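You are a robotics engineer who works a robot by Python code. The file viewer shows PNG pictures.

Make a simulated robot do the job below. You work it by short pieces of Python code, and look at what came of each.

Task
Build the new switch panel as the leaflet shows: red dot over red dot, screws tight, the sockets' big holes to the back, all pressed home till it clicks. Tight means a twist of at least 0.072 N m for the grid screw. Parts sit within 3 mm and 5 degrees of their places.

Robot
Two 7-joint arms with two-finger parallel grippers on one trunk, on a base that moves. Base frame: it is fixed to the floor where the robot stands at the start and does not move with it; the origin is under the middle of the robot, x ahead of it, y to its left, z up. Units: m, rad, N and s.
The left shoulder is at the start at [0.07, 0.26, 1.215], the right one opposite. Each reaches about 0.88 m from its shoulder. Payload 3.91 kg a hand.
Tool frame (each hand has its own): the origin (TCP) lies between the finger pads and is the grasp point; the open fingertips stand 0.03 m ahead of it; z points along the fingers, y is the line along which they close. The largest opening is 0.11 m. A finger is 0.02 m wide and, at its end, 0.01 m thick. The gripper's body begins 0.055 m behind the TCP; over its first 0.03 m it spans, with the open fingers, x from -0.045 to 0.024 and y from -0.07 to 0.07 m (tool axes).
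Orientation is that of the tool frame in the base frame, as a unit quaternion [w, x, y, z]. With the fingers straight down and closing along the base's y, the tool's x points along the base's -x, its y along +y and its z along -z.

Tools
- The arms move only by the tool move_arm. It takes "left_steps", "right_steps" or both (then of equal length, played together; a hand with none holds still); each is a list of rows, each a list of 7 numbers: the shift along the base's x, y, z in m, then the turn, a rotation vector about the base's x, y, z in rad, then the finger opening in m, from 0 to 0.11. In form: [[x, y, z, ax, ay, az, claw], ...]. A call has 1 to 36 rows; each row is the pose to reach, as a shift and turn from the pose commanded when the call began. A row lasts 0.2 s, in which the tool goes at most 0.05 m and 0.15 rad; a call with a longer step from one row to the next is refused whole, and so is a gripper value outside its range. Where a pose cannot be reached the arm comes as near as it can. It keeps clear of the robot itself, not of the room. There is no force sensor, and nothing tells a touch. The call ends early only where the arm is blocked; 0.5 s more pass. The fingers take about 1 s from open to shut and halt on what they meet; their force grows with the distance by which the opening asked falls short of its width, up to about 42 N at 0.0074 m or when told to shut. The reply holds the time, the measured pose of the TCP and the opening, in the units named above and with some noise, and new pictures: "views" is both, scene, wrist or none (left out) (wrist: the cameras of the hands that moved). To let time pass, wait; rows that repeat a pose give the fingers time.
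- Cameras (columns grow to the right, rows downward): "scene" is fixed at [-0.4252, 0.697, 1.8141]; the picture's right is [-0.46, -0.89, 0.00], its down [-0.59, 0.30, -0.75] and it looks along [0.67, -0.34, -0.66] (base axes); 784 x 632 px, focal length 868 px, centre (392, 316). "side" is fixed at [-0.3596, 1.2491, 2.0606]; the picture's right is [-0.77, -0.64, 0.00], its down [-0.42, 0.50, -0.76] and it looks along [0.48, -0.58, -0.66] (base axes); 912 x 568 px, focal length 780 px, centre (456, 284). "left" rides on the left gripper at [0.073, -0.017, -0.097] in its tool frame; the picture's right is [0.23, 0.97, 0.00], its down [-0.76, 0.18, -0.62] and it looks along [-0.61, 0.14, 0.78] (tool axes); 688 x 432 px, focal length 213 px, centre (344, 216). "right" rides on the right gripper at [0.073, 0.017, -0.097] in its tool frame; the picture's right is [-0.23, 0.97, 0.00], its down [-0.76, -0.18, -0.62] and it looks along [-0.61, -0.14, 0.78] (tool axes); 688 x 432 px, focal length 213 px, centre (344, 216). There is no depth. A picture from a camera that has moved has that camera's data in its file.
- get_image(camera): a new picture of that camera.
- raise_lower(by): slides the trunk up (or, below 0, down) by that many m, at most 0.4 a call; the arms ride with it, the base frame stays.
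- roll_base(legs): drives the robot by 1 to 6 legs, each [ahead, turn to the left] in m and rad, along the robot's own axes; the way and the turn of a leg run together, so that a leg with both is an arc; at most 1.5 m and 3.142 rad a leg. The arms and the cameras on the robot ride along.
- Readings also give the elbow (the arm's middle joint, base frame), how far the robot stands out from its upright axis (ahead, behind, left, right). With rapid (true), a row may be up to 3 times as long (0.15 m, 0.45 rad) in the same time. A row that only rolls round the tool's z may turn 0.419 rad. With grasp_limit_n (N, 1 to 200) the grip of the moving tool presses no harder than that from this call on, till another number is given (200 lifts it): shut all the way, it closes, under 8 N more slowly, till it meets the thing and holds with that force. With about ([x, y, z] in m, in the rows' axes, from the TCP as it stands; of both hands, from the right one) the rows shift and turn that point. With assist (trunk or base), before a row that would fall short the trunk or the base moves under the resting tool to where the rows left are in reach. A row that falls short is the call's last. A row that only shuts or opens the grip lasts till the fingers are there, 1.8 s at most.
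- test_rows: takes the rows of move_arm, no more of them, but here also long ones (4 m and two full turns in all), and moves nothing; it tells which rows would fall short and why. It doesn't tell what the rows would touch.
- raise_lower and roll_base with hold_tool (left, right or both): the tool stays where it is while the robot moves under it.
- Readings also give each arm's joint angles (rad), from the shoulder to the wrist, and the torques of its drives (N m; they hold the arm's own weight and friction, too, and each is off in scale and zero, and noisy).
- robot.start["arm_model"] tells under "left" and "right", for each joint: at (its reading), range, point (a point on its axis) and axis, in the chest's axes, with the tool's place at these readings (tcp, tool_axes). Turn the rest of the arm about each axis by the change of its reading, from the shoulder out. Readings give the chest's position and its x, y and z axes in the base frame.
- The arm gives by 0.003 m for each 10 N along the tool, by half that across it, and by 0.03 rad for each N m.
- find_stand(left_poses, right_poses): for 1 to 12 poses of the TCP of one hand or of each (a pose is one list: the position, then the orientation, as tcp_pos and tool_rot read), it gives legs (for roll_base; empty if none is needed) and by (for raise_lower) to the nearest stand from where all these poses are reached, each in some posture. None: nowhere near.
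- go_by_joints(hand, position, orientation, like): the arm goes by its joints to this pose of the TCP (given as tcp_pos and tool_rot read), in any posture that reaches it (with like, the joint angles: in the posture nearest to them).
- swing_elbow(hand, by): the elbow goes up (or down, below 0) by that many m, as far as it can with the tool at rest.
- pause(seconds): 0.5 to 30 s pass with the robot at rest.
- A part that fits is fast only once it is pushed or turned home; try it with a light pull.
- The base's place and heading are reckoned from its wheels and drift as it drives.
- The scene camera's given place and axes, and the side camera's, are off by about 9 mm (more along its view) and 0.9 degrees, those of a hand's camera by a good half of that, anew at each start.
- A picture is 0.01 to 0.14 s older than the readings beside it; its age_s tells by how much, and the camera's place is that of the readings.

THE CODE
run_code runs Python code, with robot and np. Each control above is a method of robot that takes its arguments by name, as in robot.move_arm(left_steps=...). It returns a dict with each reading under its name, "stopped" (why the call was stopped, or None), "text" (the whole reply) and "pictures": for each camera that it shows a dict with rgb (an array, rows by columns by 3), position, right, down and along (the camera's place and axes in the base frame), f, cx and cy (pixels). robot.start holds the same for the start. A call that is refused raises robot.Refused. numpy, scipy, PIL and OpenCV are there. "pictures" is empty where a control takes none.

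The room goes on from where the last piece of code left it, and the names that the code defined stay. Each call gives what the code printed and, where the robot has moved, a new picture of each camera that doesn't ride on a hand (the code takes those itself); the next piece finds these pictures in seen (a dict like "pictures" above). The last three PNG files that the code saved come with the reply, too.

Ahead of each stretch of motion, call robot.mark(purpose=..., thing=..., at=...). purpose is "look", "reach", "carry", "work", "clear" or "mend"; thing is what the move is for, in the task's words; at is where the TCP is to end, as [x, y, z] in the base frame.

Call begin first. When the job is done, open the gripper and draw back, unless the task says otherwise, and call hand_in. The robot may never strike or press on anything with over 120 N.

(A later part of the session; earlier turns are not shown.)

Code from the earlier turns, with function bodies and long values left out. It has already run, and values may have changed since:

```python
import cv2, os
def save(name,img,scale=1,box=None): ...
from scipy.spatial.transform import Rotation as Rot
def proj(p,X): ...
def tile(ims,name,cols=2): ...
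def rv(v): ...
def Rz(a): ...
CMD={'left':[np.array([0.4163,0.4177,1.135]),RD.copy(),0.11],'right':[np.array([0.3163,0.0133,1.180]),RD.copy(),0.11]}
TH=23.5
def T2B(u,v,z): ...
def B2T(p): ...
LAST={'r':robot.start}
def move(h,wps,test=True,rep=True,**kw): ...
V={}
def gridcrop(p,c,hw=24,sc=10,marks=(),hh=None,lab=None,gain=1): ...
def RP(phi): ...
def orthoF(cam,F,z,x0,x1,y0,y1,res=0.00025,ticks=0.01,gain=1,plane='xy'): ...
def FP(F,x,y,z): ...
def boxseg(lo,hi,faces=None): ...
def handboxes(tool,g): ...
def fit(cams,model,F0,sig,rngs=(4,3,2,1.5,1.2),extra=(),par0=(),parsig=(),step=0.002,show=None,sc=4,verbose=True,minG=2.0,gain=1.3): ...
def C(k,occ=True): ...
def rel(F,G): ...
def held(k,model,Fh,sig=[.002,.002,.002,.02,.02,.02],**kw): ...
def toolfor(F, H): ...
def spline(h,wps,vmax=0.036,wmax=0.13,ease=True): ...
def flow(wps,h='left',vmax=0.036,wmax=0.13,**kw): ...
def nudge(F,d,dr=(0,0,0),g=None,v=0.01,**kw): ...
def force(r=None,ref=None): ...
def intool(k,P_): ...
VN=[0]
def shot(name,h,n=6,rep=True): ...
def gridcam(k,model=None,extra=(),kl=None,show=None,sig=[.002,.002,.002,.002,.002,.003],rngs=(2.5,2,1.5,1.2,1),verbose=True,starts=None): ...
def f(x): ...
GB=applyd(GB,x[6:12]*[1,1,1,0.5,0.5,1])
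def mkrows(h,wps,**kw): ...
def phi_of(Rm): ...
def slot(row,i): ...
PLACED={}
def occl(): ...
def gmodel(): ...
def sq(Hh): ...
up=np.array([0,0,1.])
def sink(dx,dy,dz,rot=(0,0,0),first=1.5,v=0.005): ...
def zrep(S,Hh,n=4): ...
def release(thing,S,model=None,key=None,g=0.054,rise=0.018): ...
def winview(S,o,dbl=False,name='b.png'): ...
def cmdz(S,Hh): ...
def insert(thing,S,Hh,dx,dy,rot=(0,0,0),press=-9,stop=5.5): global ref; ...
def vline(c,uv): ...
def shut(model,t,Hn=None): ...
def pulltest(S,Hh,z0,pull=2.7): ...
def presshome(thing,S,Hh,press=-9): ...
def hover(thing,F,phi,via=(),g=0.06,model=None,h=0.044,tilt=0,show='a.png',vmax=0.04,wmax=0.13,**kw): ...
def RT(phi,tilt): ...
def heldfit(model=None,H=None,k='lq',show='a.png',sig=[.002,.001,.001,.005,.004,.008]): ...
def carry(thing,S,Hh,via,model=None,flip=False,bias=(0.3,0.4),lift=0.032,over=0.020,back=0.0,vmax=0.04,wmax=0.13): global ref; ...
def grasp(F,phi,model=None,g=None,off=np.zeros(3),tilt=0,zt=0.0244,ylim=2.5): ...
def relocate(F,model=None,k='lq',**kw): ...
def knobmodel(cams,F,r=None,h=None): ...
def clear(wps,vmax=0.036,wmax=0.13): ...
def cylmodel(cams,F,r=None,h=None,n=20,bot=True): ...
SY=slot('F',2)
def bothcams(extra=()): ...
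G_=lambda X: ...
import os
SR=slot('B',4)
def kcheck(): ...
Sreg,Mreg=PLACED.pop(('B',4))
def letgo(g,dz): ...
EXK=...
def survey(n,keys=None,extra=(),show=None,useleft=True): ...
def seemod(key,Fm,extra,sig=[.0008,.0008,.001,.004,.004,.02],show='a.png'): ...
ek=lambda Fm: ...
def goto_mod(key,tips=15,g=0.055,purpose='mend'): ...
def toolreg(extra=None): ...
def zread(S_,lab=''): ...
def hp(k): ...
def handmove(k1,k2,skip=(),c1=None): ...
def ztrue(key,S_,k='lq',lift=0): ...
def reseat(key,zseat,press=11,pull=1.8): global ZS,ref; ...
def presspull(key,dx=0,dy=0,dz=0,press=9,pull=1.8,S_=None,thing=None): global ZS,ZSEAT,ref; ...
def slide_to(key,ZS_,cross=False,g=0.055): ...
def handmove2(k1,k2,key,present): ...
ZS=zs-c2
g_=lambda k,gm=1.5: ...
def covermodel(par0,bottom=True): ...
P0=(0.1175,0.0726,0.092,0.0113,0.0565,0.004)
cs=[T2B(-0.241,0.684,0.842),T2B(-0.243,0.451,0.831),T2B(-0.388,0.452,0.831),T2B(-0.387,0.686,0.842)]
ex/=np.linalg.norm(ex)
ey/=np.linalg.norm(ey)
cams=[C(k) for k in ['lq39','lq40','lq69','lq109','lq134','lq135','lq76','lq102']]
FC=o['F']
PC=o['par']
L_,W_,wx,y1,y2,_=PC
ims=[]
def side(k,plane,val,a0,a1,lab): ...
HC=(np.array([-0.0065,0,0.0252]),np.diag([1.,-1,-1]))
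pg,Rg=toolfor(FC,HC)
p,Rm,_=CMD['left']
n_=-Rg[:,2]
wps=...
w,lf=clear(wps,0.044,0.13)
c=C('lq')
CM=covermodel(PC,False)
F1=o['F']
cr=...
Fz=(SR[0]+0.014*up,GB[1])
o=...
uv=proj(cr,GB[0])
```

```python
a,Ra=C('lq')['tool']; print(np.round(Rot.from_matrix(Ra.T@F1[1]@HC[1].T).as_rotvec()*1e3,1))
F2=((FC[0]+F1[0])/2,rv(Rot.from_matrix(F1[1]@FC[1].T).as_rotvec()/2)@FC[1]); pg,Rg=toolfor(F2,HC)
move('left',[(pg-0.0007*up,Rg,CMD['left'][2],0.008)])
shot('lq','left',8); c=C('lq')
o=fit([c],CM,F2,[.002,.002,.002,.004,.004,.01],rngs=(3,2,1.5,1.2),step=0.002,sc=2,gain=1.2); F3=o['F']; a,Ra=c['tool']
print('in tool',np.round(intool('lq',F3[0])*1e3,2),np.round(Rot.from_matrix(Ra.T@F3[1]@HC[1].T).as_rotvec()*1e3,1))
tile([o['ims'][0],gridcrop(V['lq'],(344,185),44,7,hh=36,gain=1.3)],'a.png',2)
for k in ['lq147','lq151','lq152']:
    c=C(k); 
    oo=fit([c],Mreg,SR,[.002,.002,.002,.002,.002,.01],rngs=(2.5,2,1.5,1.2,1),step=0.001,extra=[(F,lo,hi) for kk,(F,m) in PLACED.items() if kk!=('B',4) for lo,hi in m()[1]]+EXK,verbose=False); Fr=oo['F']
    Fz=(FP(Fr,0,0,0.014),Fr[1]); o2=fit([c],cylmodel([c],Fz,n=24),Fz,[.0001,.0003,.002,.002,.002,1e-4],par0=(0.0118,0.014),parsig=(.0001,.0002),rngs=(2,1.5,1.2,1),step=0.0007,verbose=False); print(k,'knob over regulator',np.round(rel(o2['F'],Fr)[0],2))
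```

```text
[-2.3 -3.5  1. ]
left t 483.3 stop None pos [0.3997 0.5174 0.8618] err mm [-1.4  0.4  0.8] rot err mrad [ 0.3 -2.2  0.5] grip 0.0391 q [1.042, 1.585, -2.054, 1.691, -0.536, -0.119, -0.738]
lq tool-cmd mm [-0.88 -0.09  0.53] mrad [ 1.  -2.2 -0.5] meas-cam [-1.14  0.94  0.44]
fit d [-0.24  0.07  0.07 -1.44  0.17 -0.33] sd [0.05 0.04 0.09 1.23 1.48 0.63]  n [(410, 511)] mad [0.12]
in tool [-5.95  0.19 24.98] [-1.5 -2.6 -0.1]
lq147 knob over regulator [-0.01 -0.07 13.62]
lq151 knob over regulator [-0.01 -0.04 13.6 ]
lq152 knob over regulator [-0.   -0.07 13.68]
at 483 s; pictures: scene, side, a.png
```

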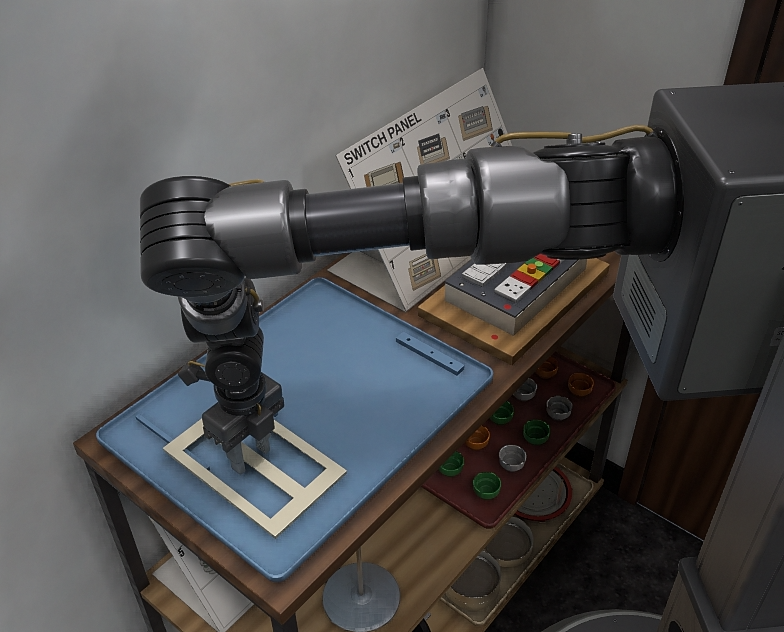

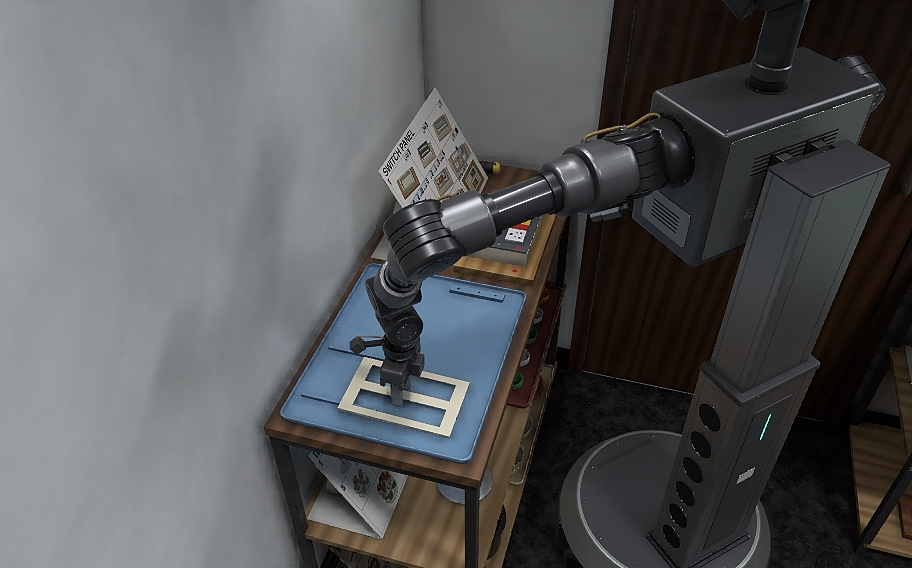

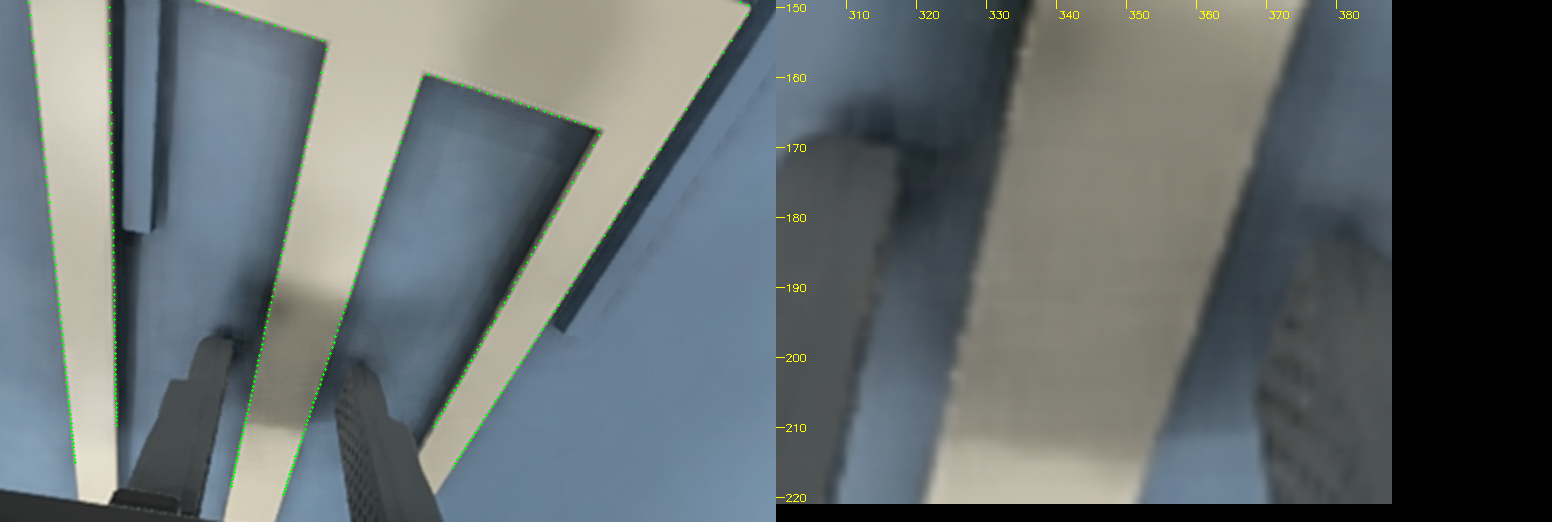

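```python
p,Rm,_=CMD['left']; move('left',[(p,Rm,0.0)])
def coverheld(H,show=None):
    o=held('lq',CM,H,sig=[.001,.001,.001,.01,.02,.01],rngs=(3,2,1.5,1.2),step=0.002,sc=2,gain=1.2,show=show); H=o['H']
    print('in tool',np.round(H[0]*1e3,2),np.round(Rot.from_matrix(H[1]@HC[1].T).as_rotvec()*1e3,1),'w',LAST['r']['left_grip_width']); return H
shot('lq','left',6,rep=False); Hc=coverheld((np.array([-.006,0,.025]),HC[1]))
assert 0.018<LAST['r']['left_grip_width']<0.023 and 0.0235<Hc[0][2]<0.0265
SC=(FP(GB,0,0,0.0068),GB[1]); pt,Rt=toolfor(SC,Hc)
robot.mark(purpose='carry',thing='cover',at=[float(x) for x in pt])
move('left',[(p+0.028*up,Rm,0.0,0.012)])
shot('lq','left',8,rep=False); Hc=coverheld(Hc,'a.png')
```

```text
left t 484.0 stop None pos [0.3998 0.5174 0.8615] err mm [-1.3  0.4  0.5] rot err mrad [ 0.3 -2.2  0.5] grip 0.0213 q [1.042, 1.583, -2.054, 1.688, -0.534, -0.117, -0.738]
fit d [ 0.01  0.06  0.37 -0.57  3.68  0.3 ] sd [0.05 0.05 0.08 1.39 1.44 0.68]  n [(388, 491)] mad [0.14]
in tool [-5.99 -0.06 24.63] [-0.6 -3.7 -0.3] w 0.0213
left t 485.0 stop None pos [0.4027 0.5159 0.8893] err mm [ 1.6 -1.1  0.3] rot err mrad [ 0.7 -4.2  0.9] grip 0.0213 q [1.079, 1.649, -1.984, 1.752, -0.642, -0.129, -0.749]
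fit d [ 0.05 -0.08 -0.1   0.75  0.85  0.58] sd [0.05 0.06 0.09 1.44 1.5  0.74]  n [(380, 490)] mad [0.16]
in tool [-5.94  0.02 24.73] [ 0.2 -4.5 -0.9] w 0.0213
at 485 s; pictures: scene, side, a.png
```

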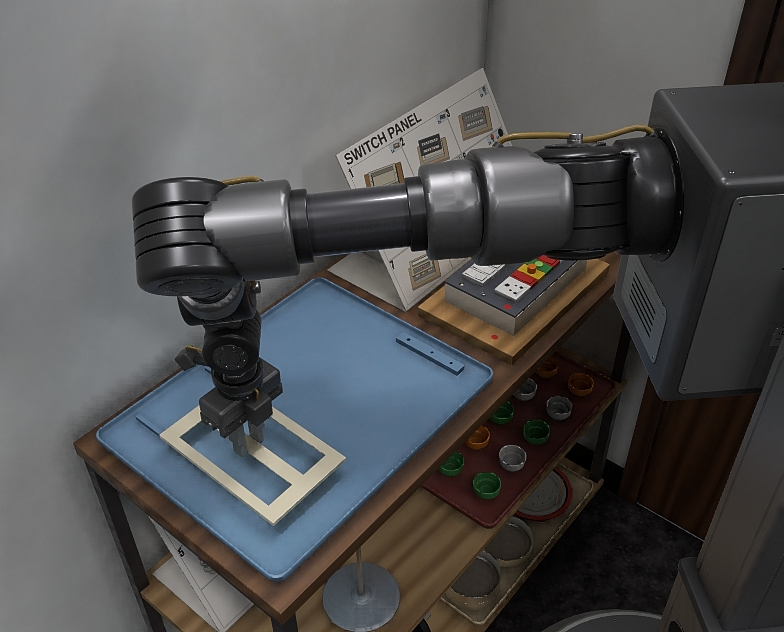

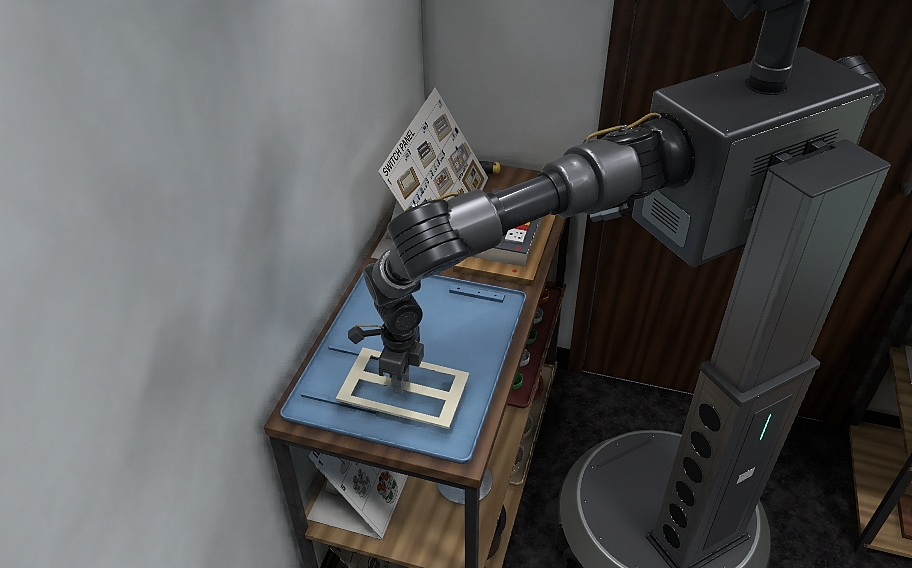

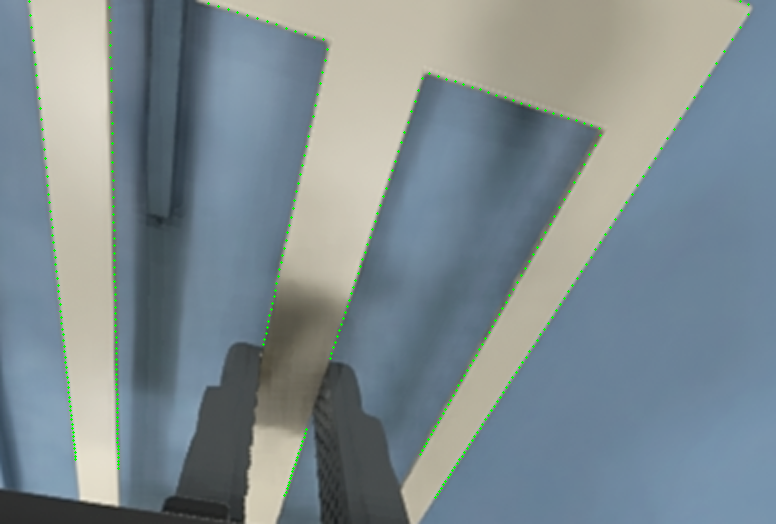

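```python
pt,Rt=toolfor(SC,Hc); print(B2T(pt))
wps=[(T2B(-0.24,0.558,0.925),RP(72),0.0),(T2B(-0.10,0.530,0.955),RP(30),0.0),(T2B(0.03,0.503,0.968),Rt,0.0),(pt+0.046*up+T2B(-0.03,0.001,0),Rt,0.0),(pt+0.042*up,Rt,0.0,0.02),(pt+0.0142*up,Rt,0.0,0.009)]
w,lf=clear(wps,0.036,0.12); D=spline('left',wps,0.036,0.12)
cor=np.array([[sx*L_,sy*W_,-0.0068] for sx in(-1,0,1) for sy in(-1,1)])
for p_,R_,g_ in D:
    Q=np.array([B2T(p_+R_@(Hc[0]+Hc[1]@q)) for q in cor]); vl=0.605+(Q[:,2]-0.823)*0.57
    print(np.round(B2T(p_),3),'umax %.3f vmin %.3f vmax %.3f zmin %.4f'%(Q[:,0].max(),Q[:,1].min(),Q[:,1].max(),Q[:,2].min()))
print(robot.test_rows(left_steps=mkrows('left',D,vmax=0.0495,wmax=0.149))['text'])
```

```text
[0.2638 0.4849 0.9212]
rows 24 wall mm 153.4 leaflet mm 126.1
[-0.285  0.568  0.905] umax -0.199 vmin 0.437 vmax 0.688 zmin 0.8714
[-0.257  0.562  0.919] umax -0.160 vmin 0.425 vmax 0.687 zmin 0.8867
[-0.231  0.556  0.928] umax -0.124 vmin 0.415 vmax 0.686 zmin 0.8955
[-0.208  0.551  0.934] umax -0.092 vmin 0.408 vmax 0.684 zmin 0.9020
[-0.186  0.547  0.94 ] umax -0.063 vmin 0.404 vmax 0.680 zmin 0.9075
[-0.165  0.543  0.944] umax -0.037 vmin 0.402 vmax 0.675 zmin 0.9121
[-0.144  0.539  0.948] umax -0.013 vmin 0.401 vmax 0.668 zmin 0.9161
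[-0.122  0.534  0.952] umax 0.011 vmin 0.403 vmax 0.659 zmin 0.9198
[-0.097  0.529  0.955] umax 0.036 vmin 0.405 vmax 0.648 zmin 0.9233
[-0.071  0.524  0.959] umax 0.060 vmin 0.409 vmax 0.634 zmin 0.9272
[-0.044  0.518  0.963] umax 0.084 vmin 0.414 vmax 0.619 zmin 0.9311
[-0.015  0.511  0.966] umax 0.107 vmin 0.420 vmax 0.601 zmin 0.9343
[0.016 0.506 0.968] umax 0.130 vmin 0.427 vmax 0.583 zmin 0.9361
[0.047 0.5   0.968] umax 0.160 vmin 0.426 vmax 0.575 zmin 0.9363
[0.084 0.496 0.968] umax 0.196 vmin 0.422 vmax 0.570 zmin 0.9362
[0.123 0.493 0.968] umax 0.235 vmin 0.418 vmax 0.567 zmin 0.9362
[0.161 0.49  0.968] umax 0.274 vmin 0.416 vmax 0.564 zmin 0.9360
[0.197 0.488 0.968] umax 0.309 vmin 0.414 vmax 0.562 zmin 0.9358
[0.227 0.486 0.967] umax 0.339 vmin 0.412 vmax 0.561 zmin 0.9356
[0.252 0.485 0.966] umax 0.364 vmin 0.411 vmax 0.560 zmin 0.9343
[0.264 0.485 0.963] umax 0.376 vmin 0.411 vmax 0.559 zmin 0.9308
[0.264 0.485 0.956] umax 0.376 vmin 0.411 vmax 0.559 zmin 0.9247
[0.264 0.485 0.947] umax 0.376 vmin 0.411 vmax 0.559 zmin 0.9155
[0.264 0.485 0.935] umax 0.376 vmin 0.411 vmax 0.559 zmin 0.9037
every row is in reach
at 485 s; pictures: scene, side
```

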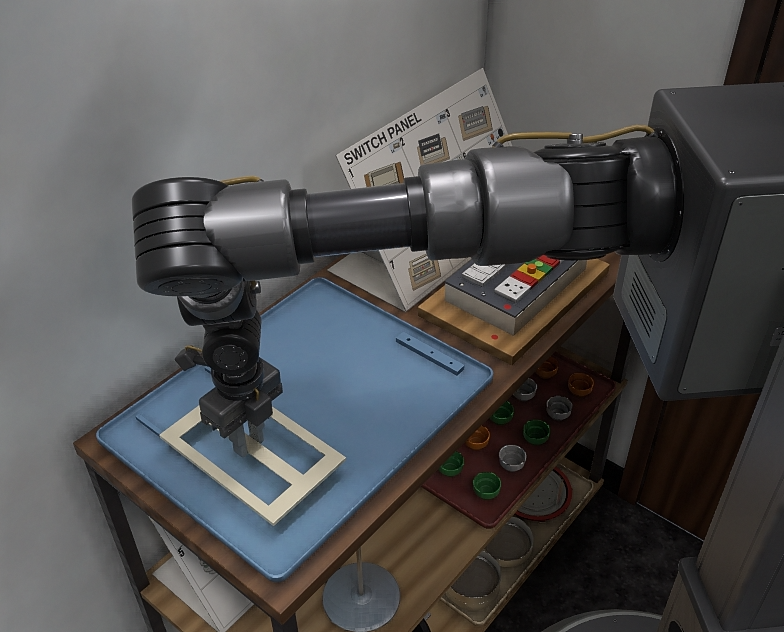

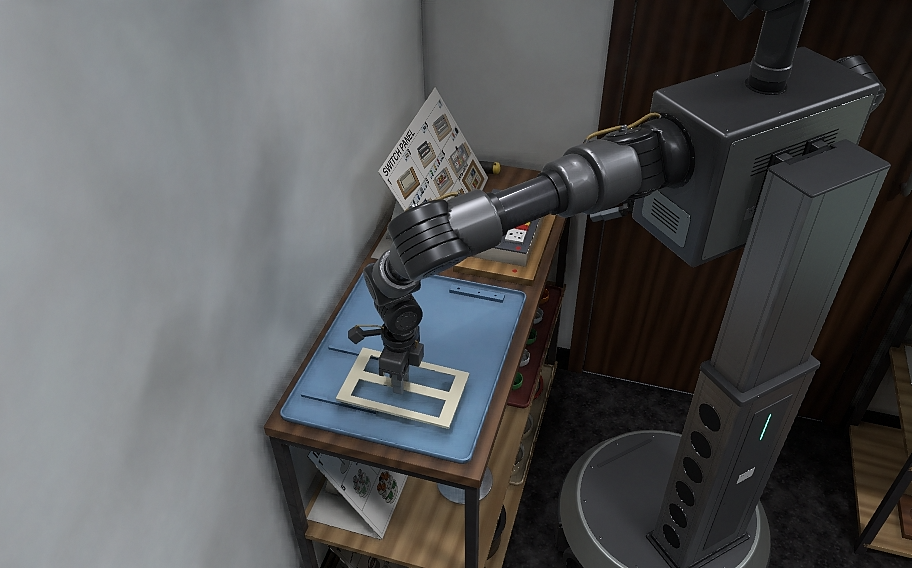

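```python
r=flow(wps,vmax=0.036,wmax=0.12); ref=np.array(r['left_joint torques'])
PCt=list(PC); PCt[5]=0.0024
def covboxes(Fm,e=0.0008):
    B=[(Fm,np.array(lo)-e,np.array(hi)+e) for lo,hi in covermodel(PCt)()[1]]
    for lo,hi in [((-L_,-W_,-.0068),(L_,-W_+.002,0)),((-L_,W_-.002,-.0068),(L_,W_,0)),((-L_,-W_,-.0068),(-L_+.002,W_,0)),((L_-.002,-W_,-.0068),(L_,W_,0))]: B.append((Fm,np.array(lo)-e,np.array(hi)+e))
    return B
EXK=[(SR,np.array([-.013,-.013,0]),np.array([.013,.013,.015])),(SY,np.array([-.008,-.008,0]),np.array([.008,.008,.012]))]
def covcheck(Fm=None,sig=[.001,.001,.001,.004,.004,.004]):
    shot('lq','left',8,rep=False); shot('rq','right',8); hold=Fm is None
    a,Ra=C('lq')['tool']; F0=(a+Ra@Hc[0],Ra@Hc[1]) if hold else Fm
    cl,cr=bothcams(extra=EXK+covboxes(F0,0.0012))
    a,Ra=cl['tool']; F0=(a+Ra@Hc[0],Ra@Hc[1]) if hold else Fm; cr['occ']=cr['occ'][:5]+handboxes(cl['tool'],V['lq']['grip'])
    if hold: print('via hand',np.round(rel(F0,SC),2).tolist())
    m=covermodel(PCt,False); ex=[(F,np.array(lo)+.0003,np.array(hi)-.0003) for F,lo,hi in occl()]+EXK
    ol=fit([cl],m,F0,sig,rngs=(2,1.5,1.2,1),step=0.002,extra=ex,sc=2,gain=1.3,verbose=False); print('left    ',np.round(rel(ol['F'],SC),2).tolist())
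    o=fit([cl,cr],m,F0,sig,rngs=(2,1.5,1.2,1),step=0.002,extra=ex,sc=5,gain=1.2,verbose=False); print('both    ',np.round(rel(o['F'],SC),2).tolist())
    print('tool',np.round(GB[1].T@(a-GB[0])*1e3,2),'cmd',np.round(GB[1].T@(CMD['left'][0]-GB[0])*1e3,2),'F',force(ref=ref))
    tile([ol['ims'][0],o['ims'][1]],'a.png',1); return o['F'],cl,cr
Fc,cl,cr=covcheck()
```

```text
left t 490.2 stop None pos [ 0.5518 -0.0476  0.9354] err mm [ 1.9  1.  -0. ] rot err mrad [-4.4 -1.   3.2] grip 0.0213 q [1.414, 0.319, -1.861, 1.342, -1.199, -0.073, -1.33]
lq grid seen at [ 0.65  0.38  0.71 -0.82  0.36  0.69] score 278
rq grid seen at [-1.21  0.26  1.38 -2.91  1.43 -4.13] score 469
via hand [[-0.68, 1.41, 13.38], [0.83, -6.51, 0.91]]
left     [[-0.98, 1.45, 13.67], [-0.27, -5.93, 1.42]]
both     [[-1.03, 1.23, 13.49], [3.31, -11.93, 4.55]]
tool [ 4.98  1.41 44.97] cmd [ 5.84  0.02 45.76] F [0. 0. 0.]
at 490 s; pictures: scene, side, b.png, c.png, a.png
```

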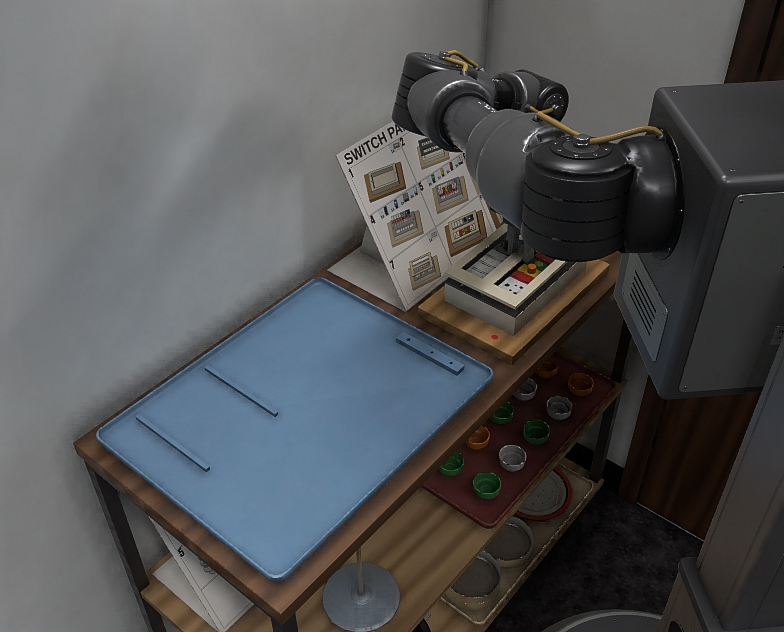

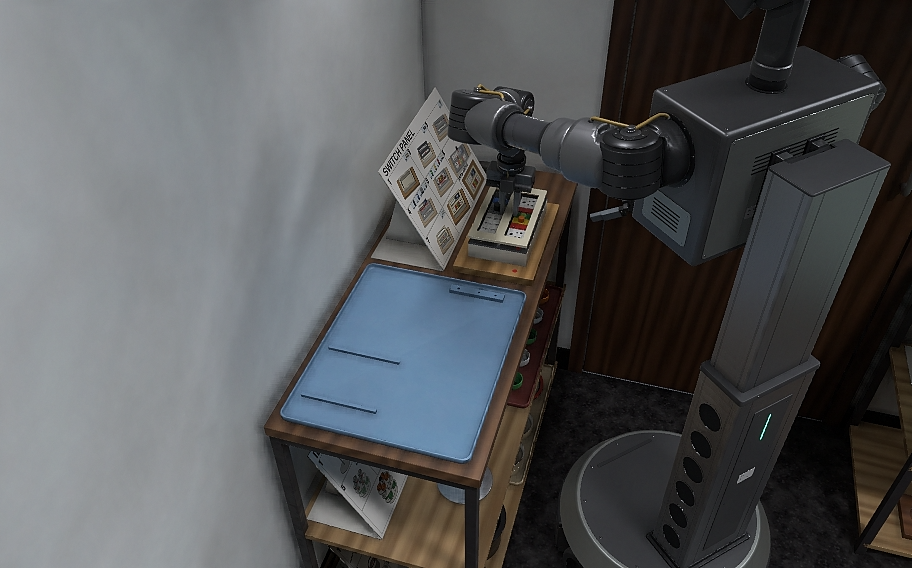

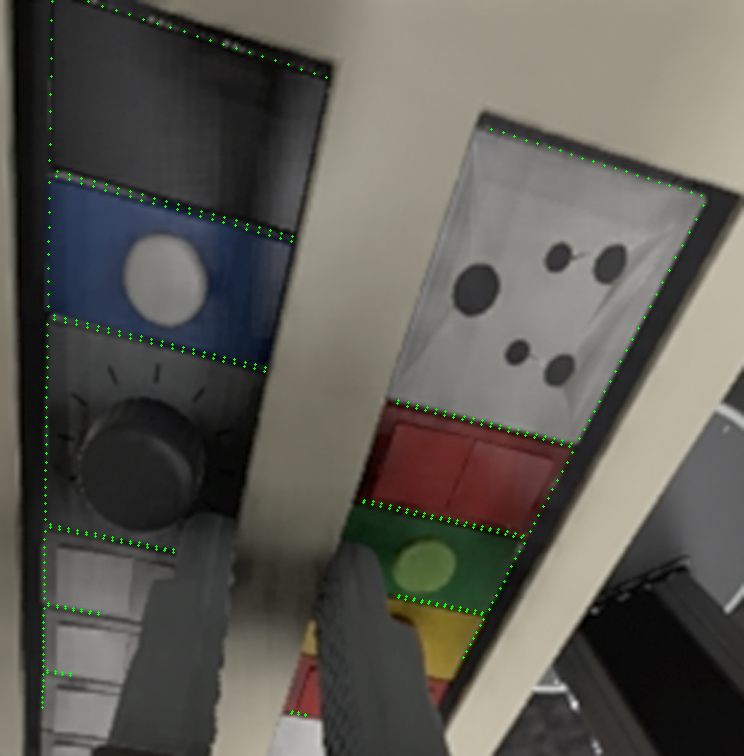

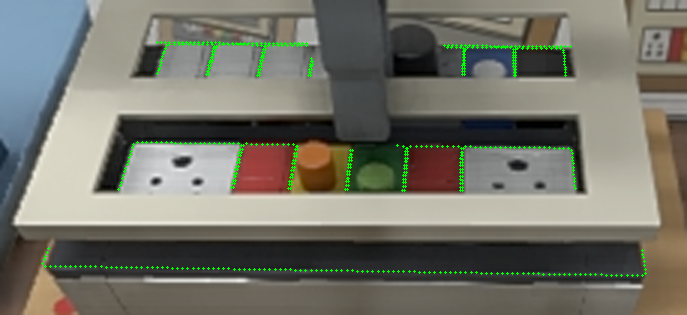

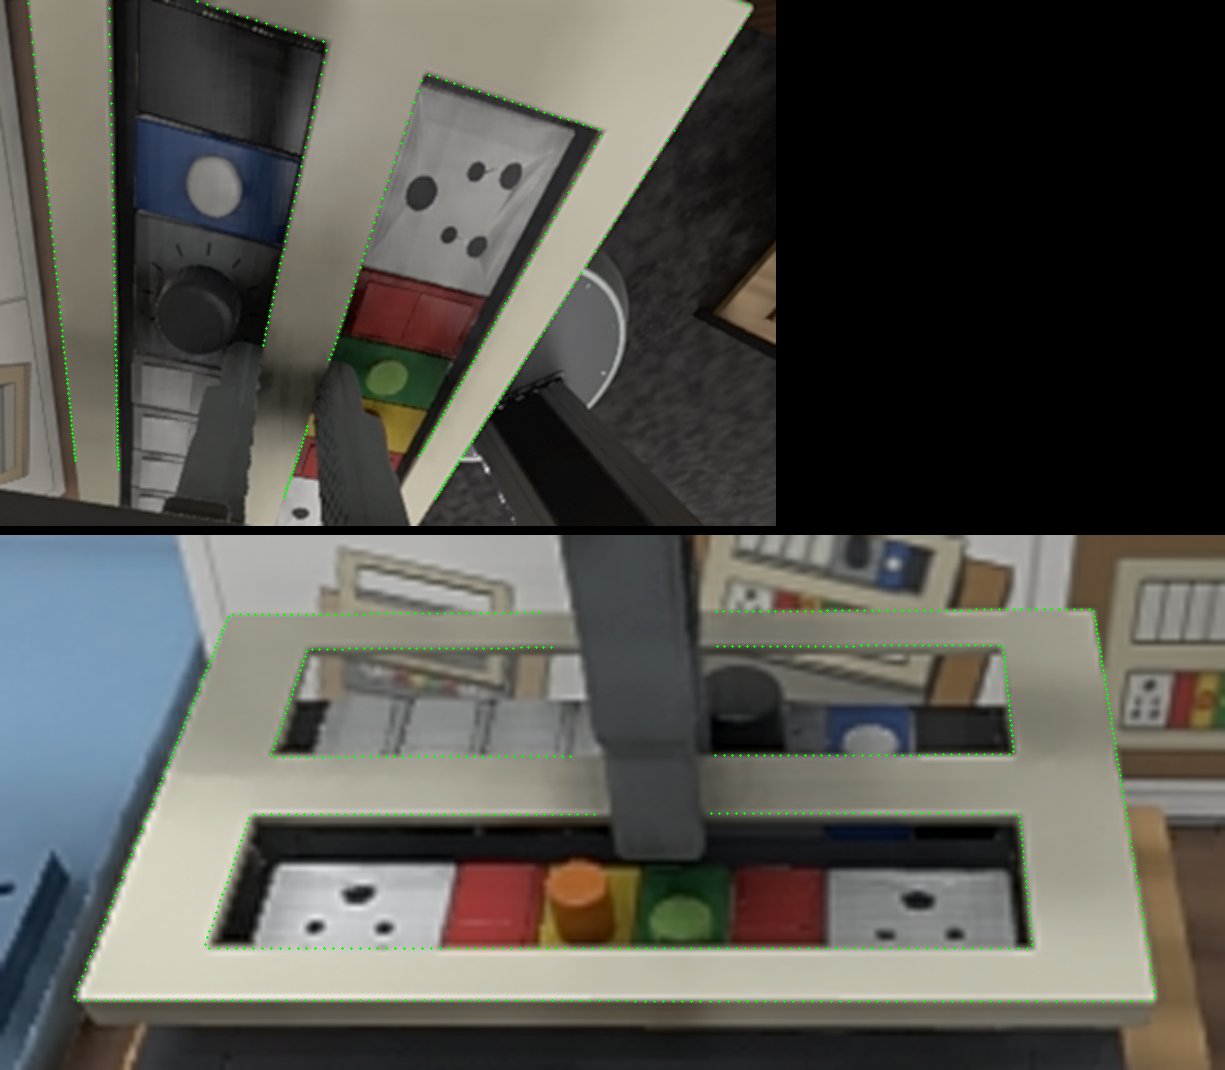

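```python
def sinkc(dx,dy,dz,rot,v=0.004):
    p,Rm,g=CMD['left']; R2=rv(GB[1]@(np.array(rot)*1e-3))@Rm
    c0=p+Rm@Hc[0]; p0=c0-R2@Hc[0]
    return move('left',[(p0+GB[1]@np.array([dx,dy,-dz*0.4])*1e-3,R2,g,v),(p0+GB[1]@np.array([dx,dy,-dz])*1e-3,R2,g,v)])
sinkc(0.8,-0.7,4.6,(0,8,-1.5))
Fc,cl,cr=covcheck(); os.remove('b.png'); os.remove('c.png')
```

```text
left t 491.1 stop None pos [ 0.5499 -0.0481  0.9297] err mm [ 0.3  1.7 -1.1] rot err mrad [ 2.1 -1.3  4.7] grip 0.0213 q [1.407, 0.304, -1.866, 1.323, -1.203, -0.07, -1.332]
lq grid seen at [ 0.68  0.73  0.35 -0.65  0.27  0.35] score 217
rq grid seen at [-1.31  0.42  1.27 -2.9   0.83 -1.98] score 456
via hand [[-0.51, -0.66, 8.59], [1.6, 8.0, 1.62]]
left     [[-0.76, -0.67, 8.88], [1.8, 8.42, 2.02]]
both     [[-0.76, -0.73, 8.73], [3.22, 3.67, 3.33]]
tool [ 5.51 -0.68 40.1 ] cmd [ 6.84 -0.69 41.11] F [-0.2 -0.6 -1.9]
at 491 s; pictures: scene, side, a.png
```

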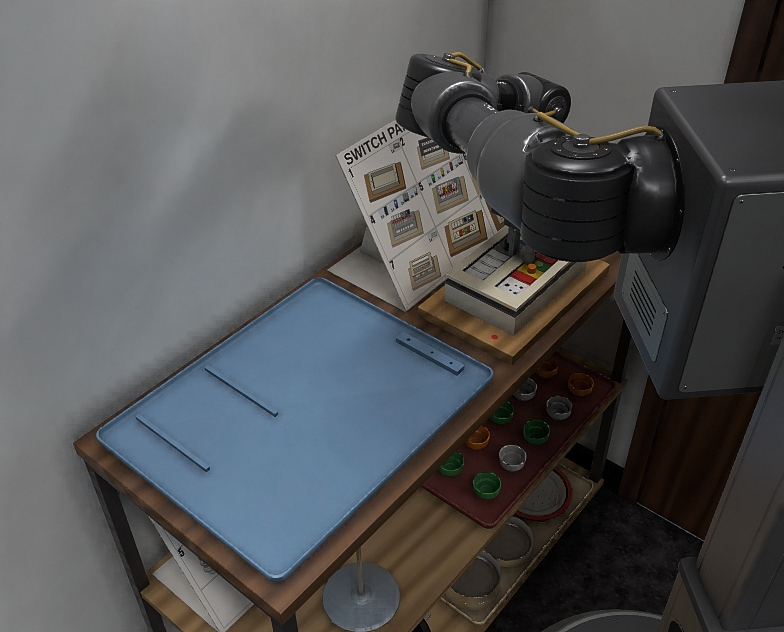

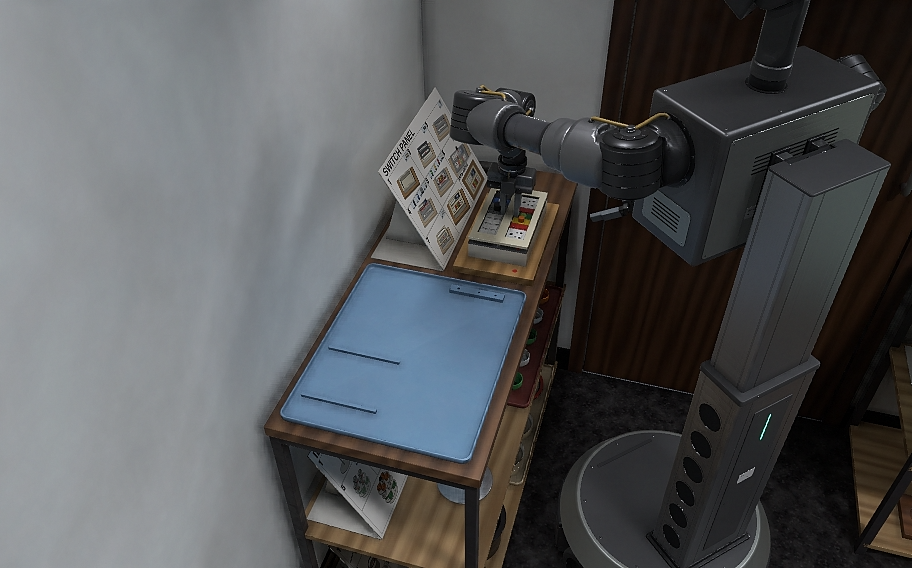

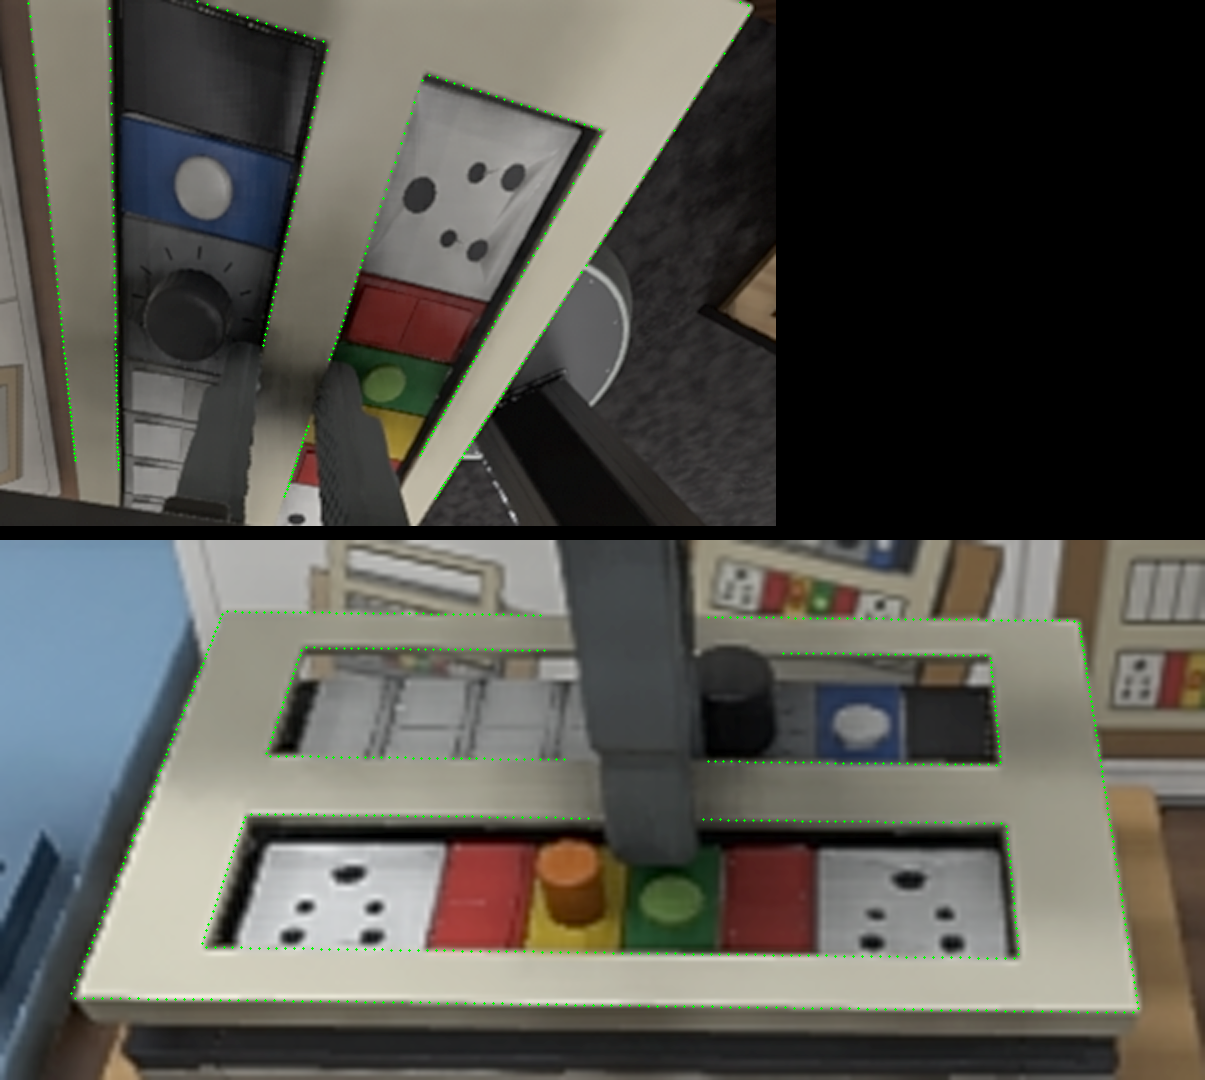

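```python
nudge(GB,(0.7,0.65,-0.4),(0,-1.5,-2),v=0.004)
Fc,cl,cr=covcheck(); os.remove('b.png'); os.remove('c.png')
```

```text
left t 491.7 stop None pos [ 0.5505 -0.0507  0.9303] err mm [ 0.  -0.5 -0.1] rot err mrad [ 3.5 -0.8  6.7] grip 0.0213 q [1.408, 0.302, -1.866, 1.316, -1.203, -0.068, -1.335]
lq grid seen at [ 1.15 -0.03  1.11 -0.18 -0.16  6.08] score 225
rq grid seen at [-0.98  0.2   1.34 -2.98  1.22 -3.17] score 458
via hand [[0.87, 0.04, 8.37], [1.42, 5.97, -3.32]]
left     [[0.63, 0.08, 8.65], [0.09, 6.46, -2.57]]
both     [[0.3, 0.11, 9.07], [4.74, 0.58, 1.74]]
tool [ 6.85  0.   39.89] cmd [ 7.54 -0.04 40.71] F [-0.1  0.   0.2]
at 492 s; pictures: scene, side, a.png
```

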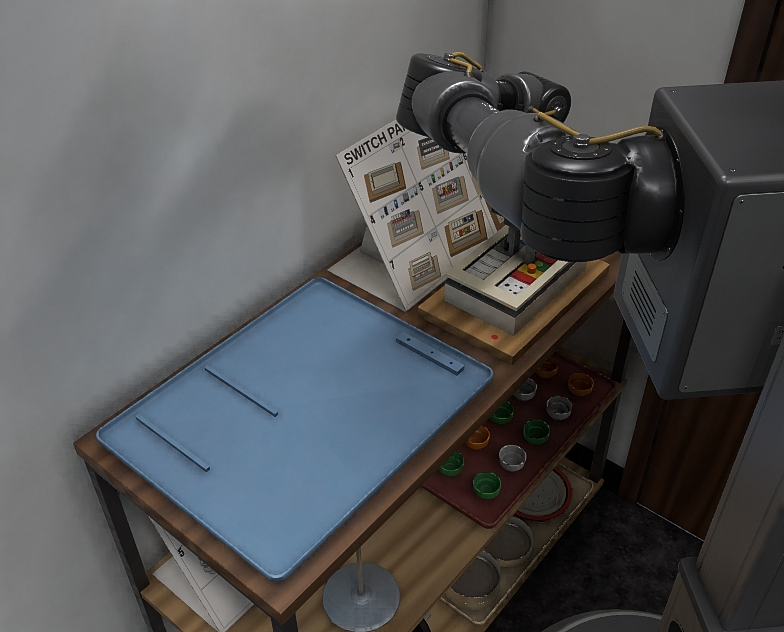

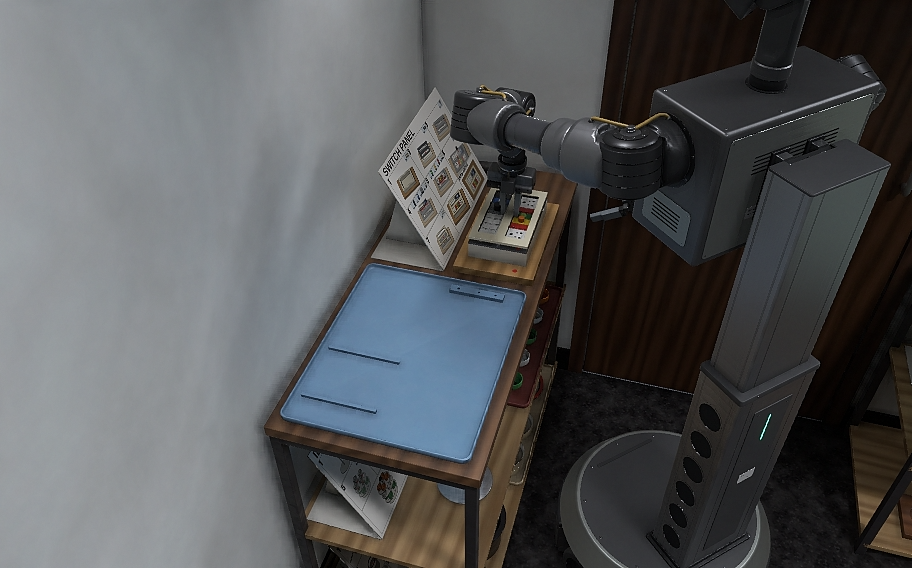

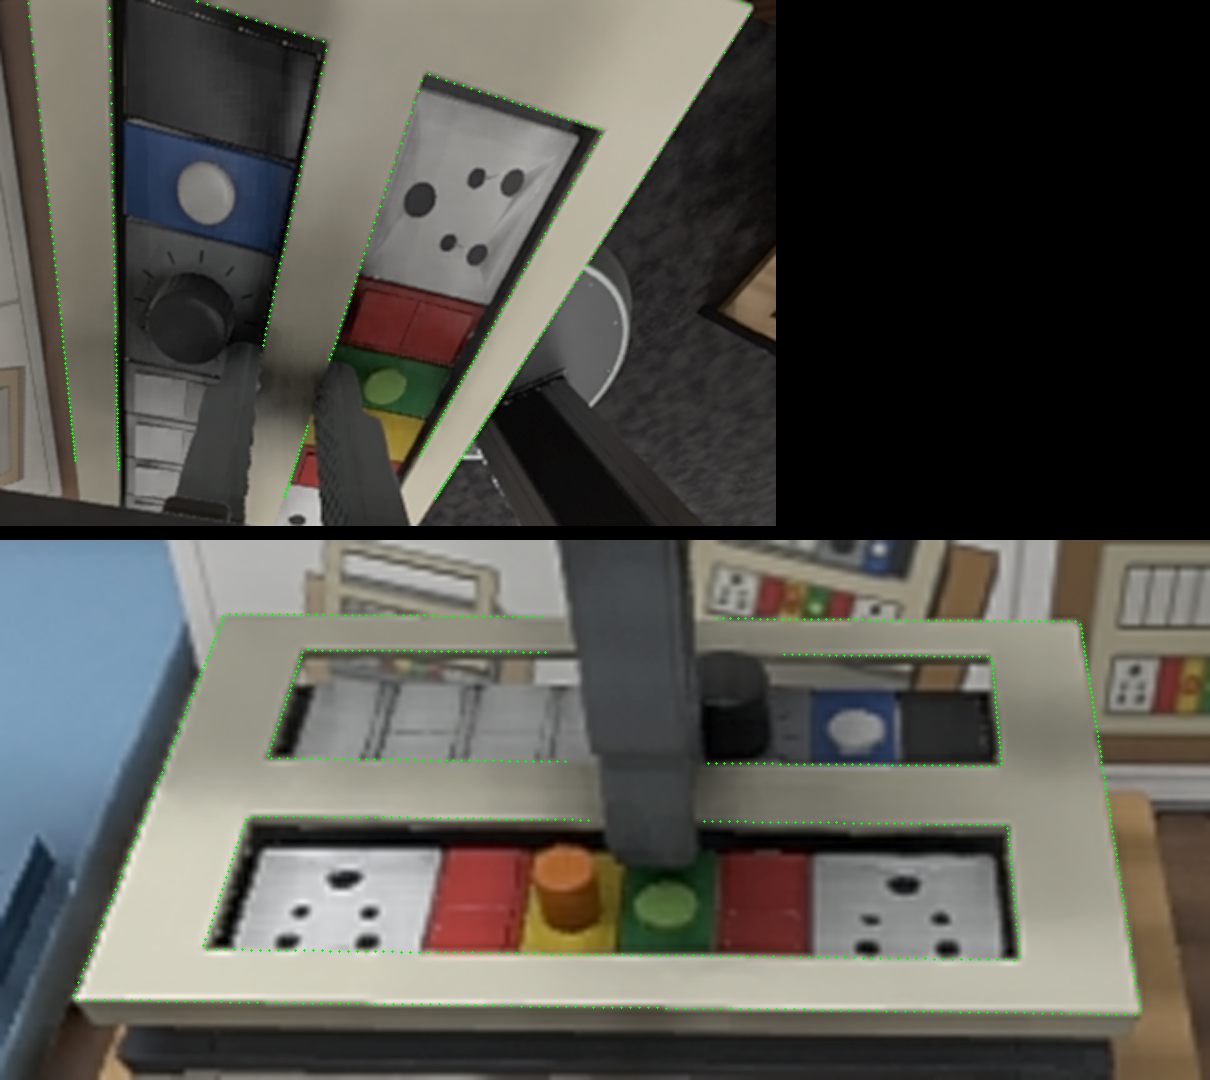

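```python
p,Rm,_=CMD['left']; move('left',[(p,Rm,0.0248)])
shot('lq','left',8,rep=False); shot('rq','right',8)
uv=proj(cr,GB[0]); g=(255*(V['rq']['rgb']/255.)**(1/1.2)).astype(np.uint8)
save('b.png',g,6,box=(int(uv[0])-110,int(uv[1])-55,int(uv[0])+115,int(uv[1])+65)); save('a.png',(255*(V['lq']['rgb']/255.)**(1/1.4)).astype(np.uint8),3,box=(190,0,620,270))
```

```text
left t 492.6 stop None pos [ 0.5501 -0.0505  0.9307] err mm [-0.4 -0.3  0.3] rot err mrad [ 3.5 -0.8 -0.5] grip 0.0248 q [1.408, 0.302, -1.868, 1.319, -1.203, -0.066, -1.342]
at 493 s; pictures: scene, side, b.png, a.png
```

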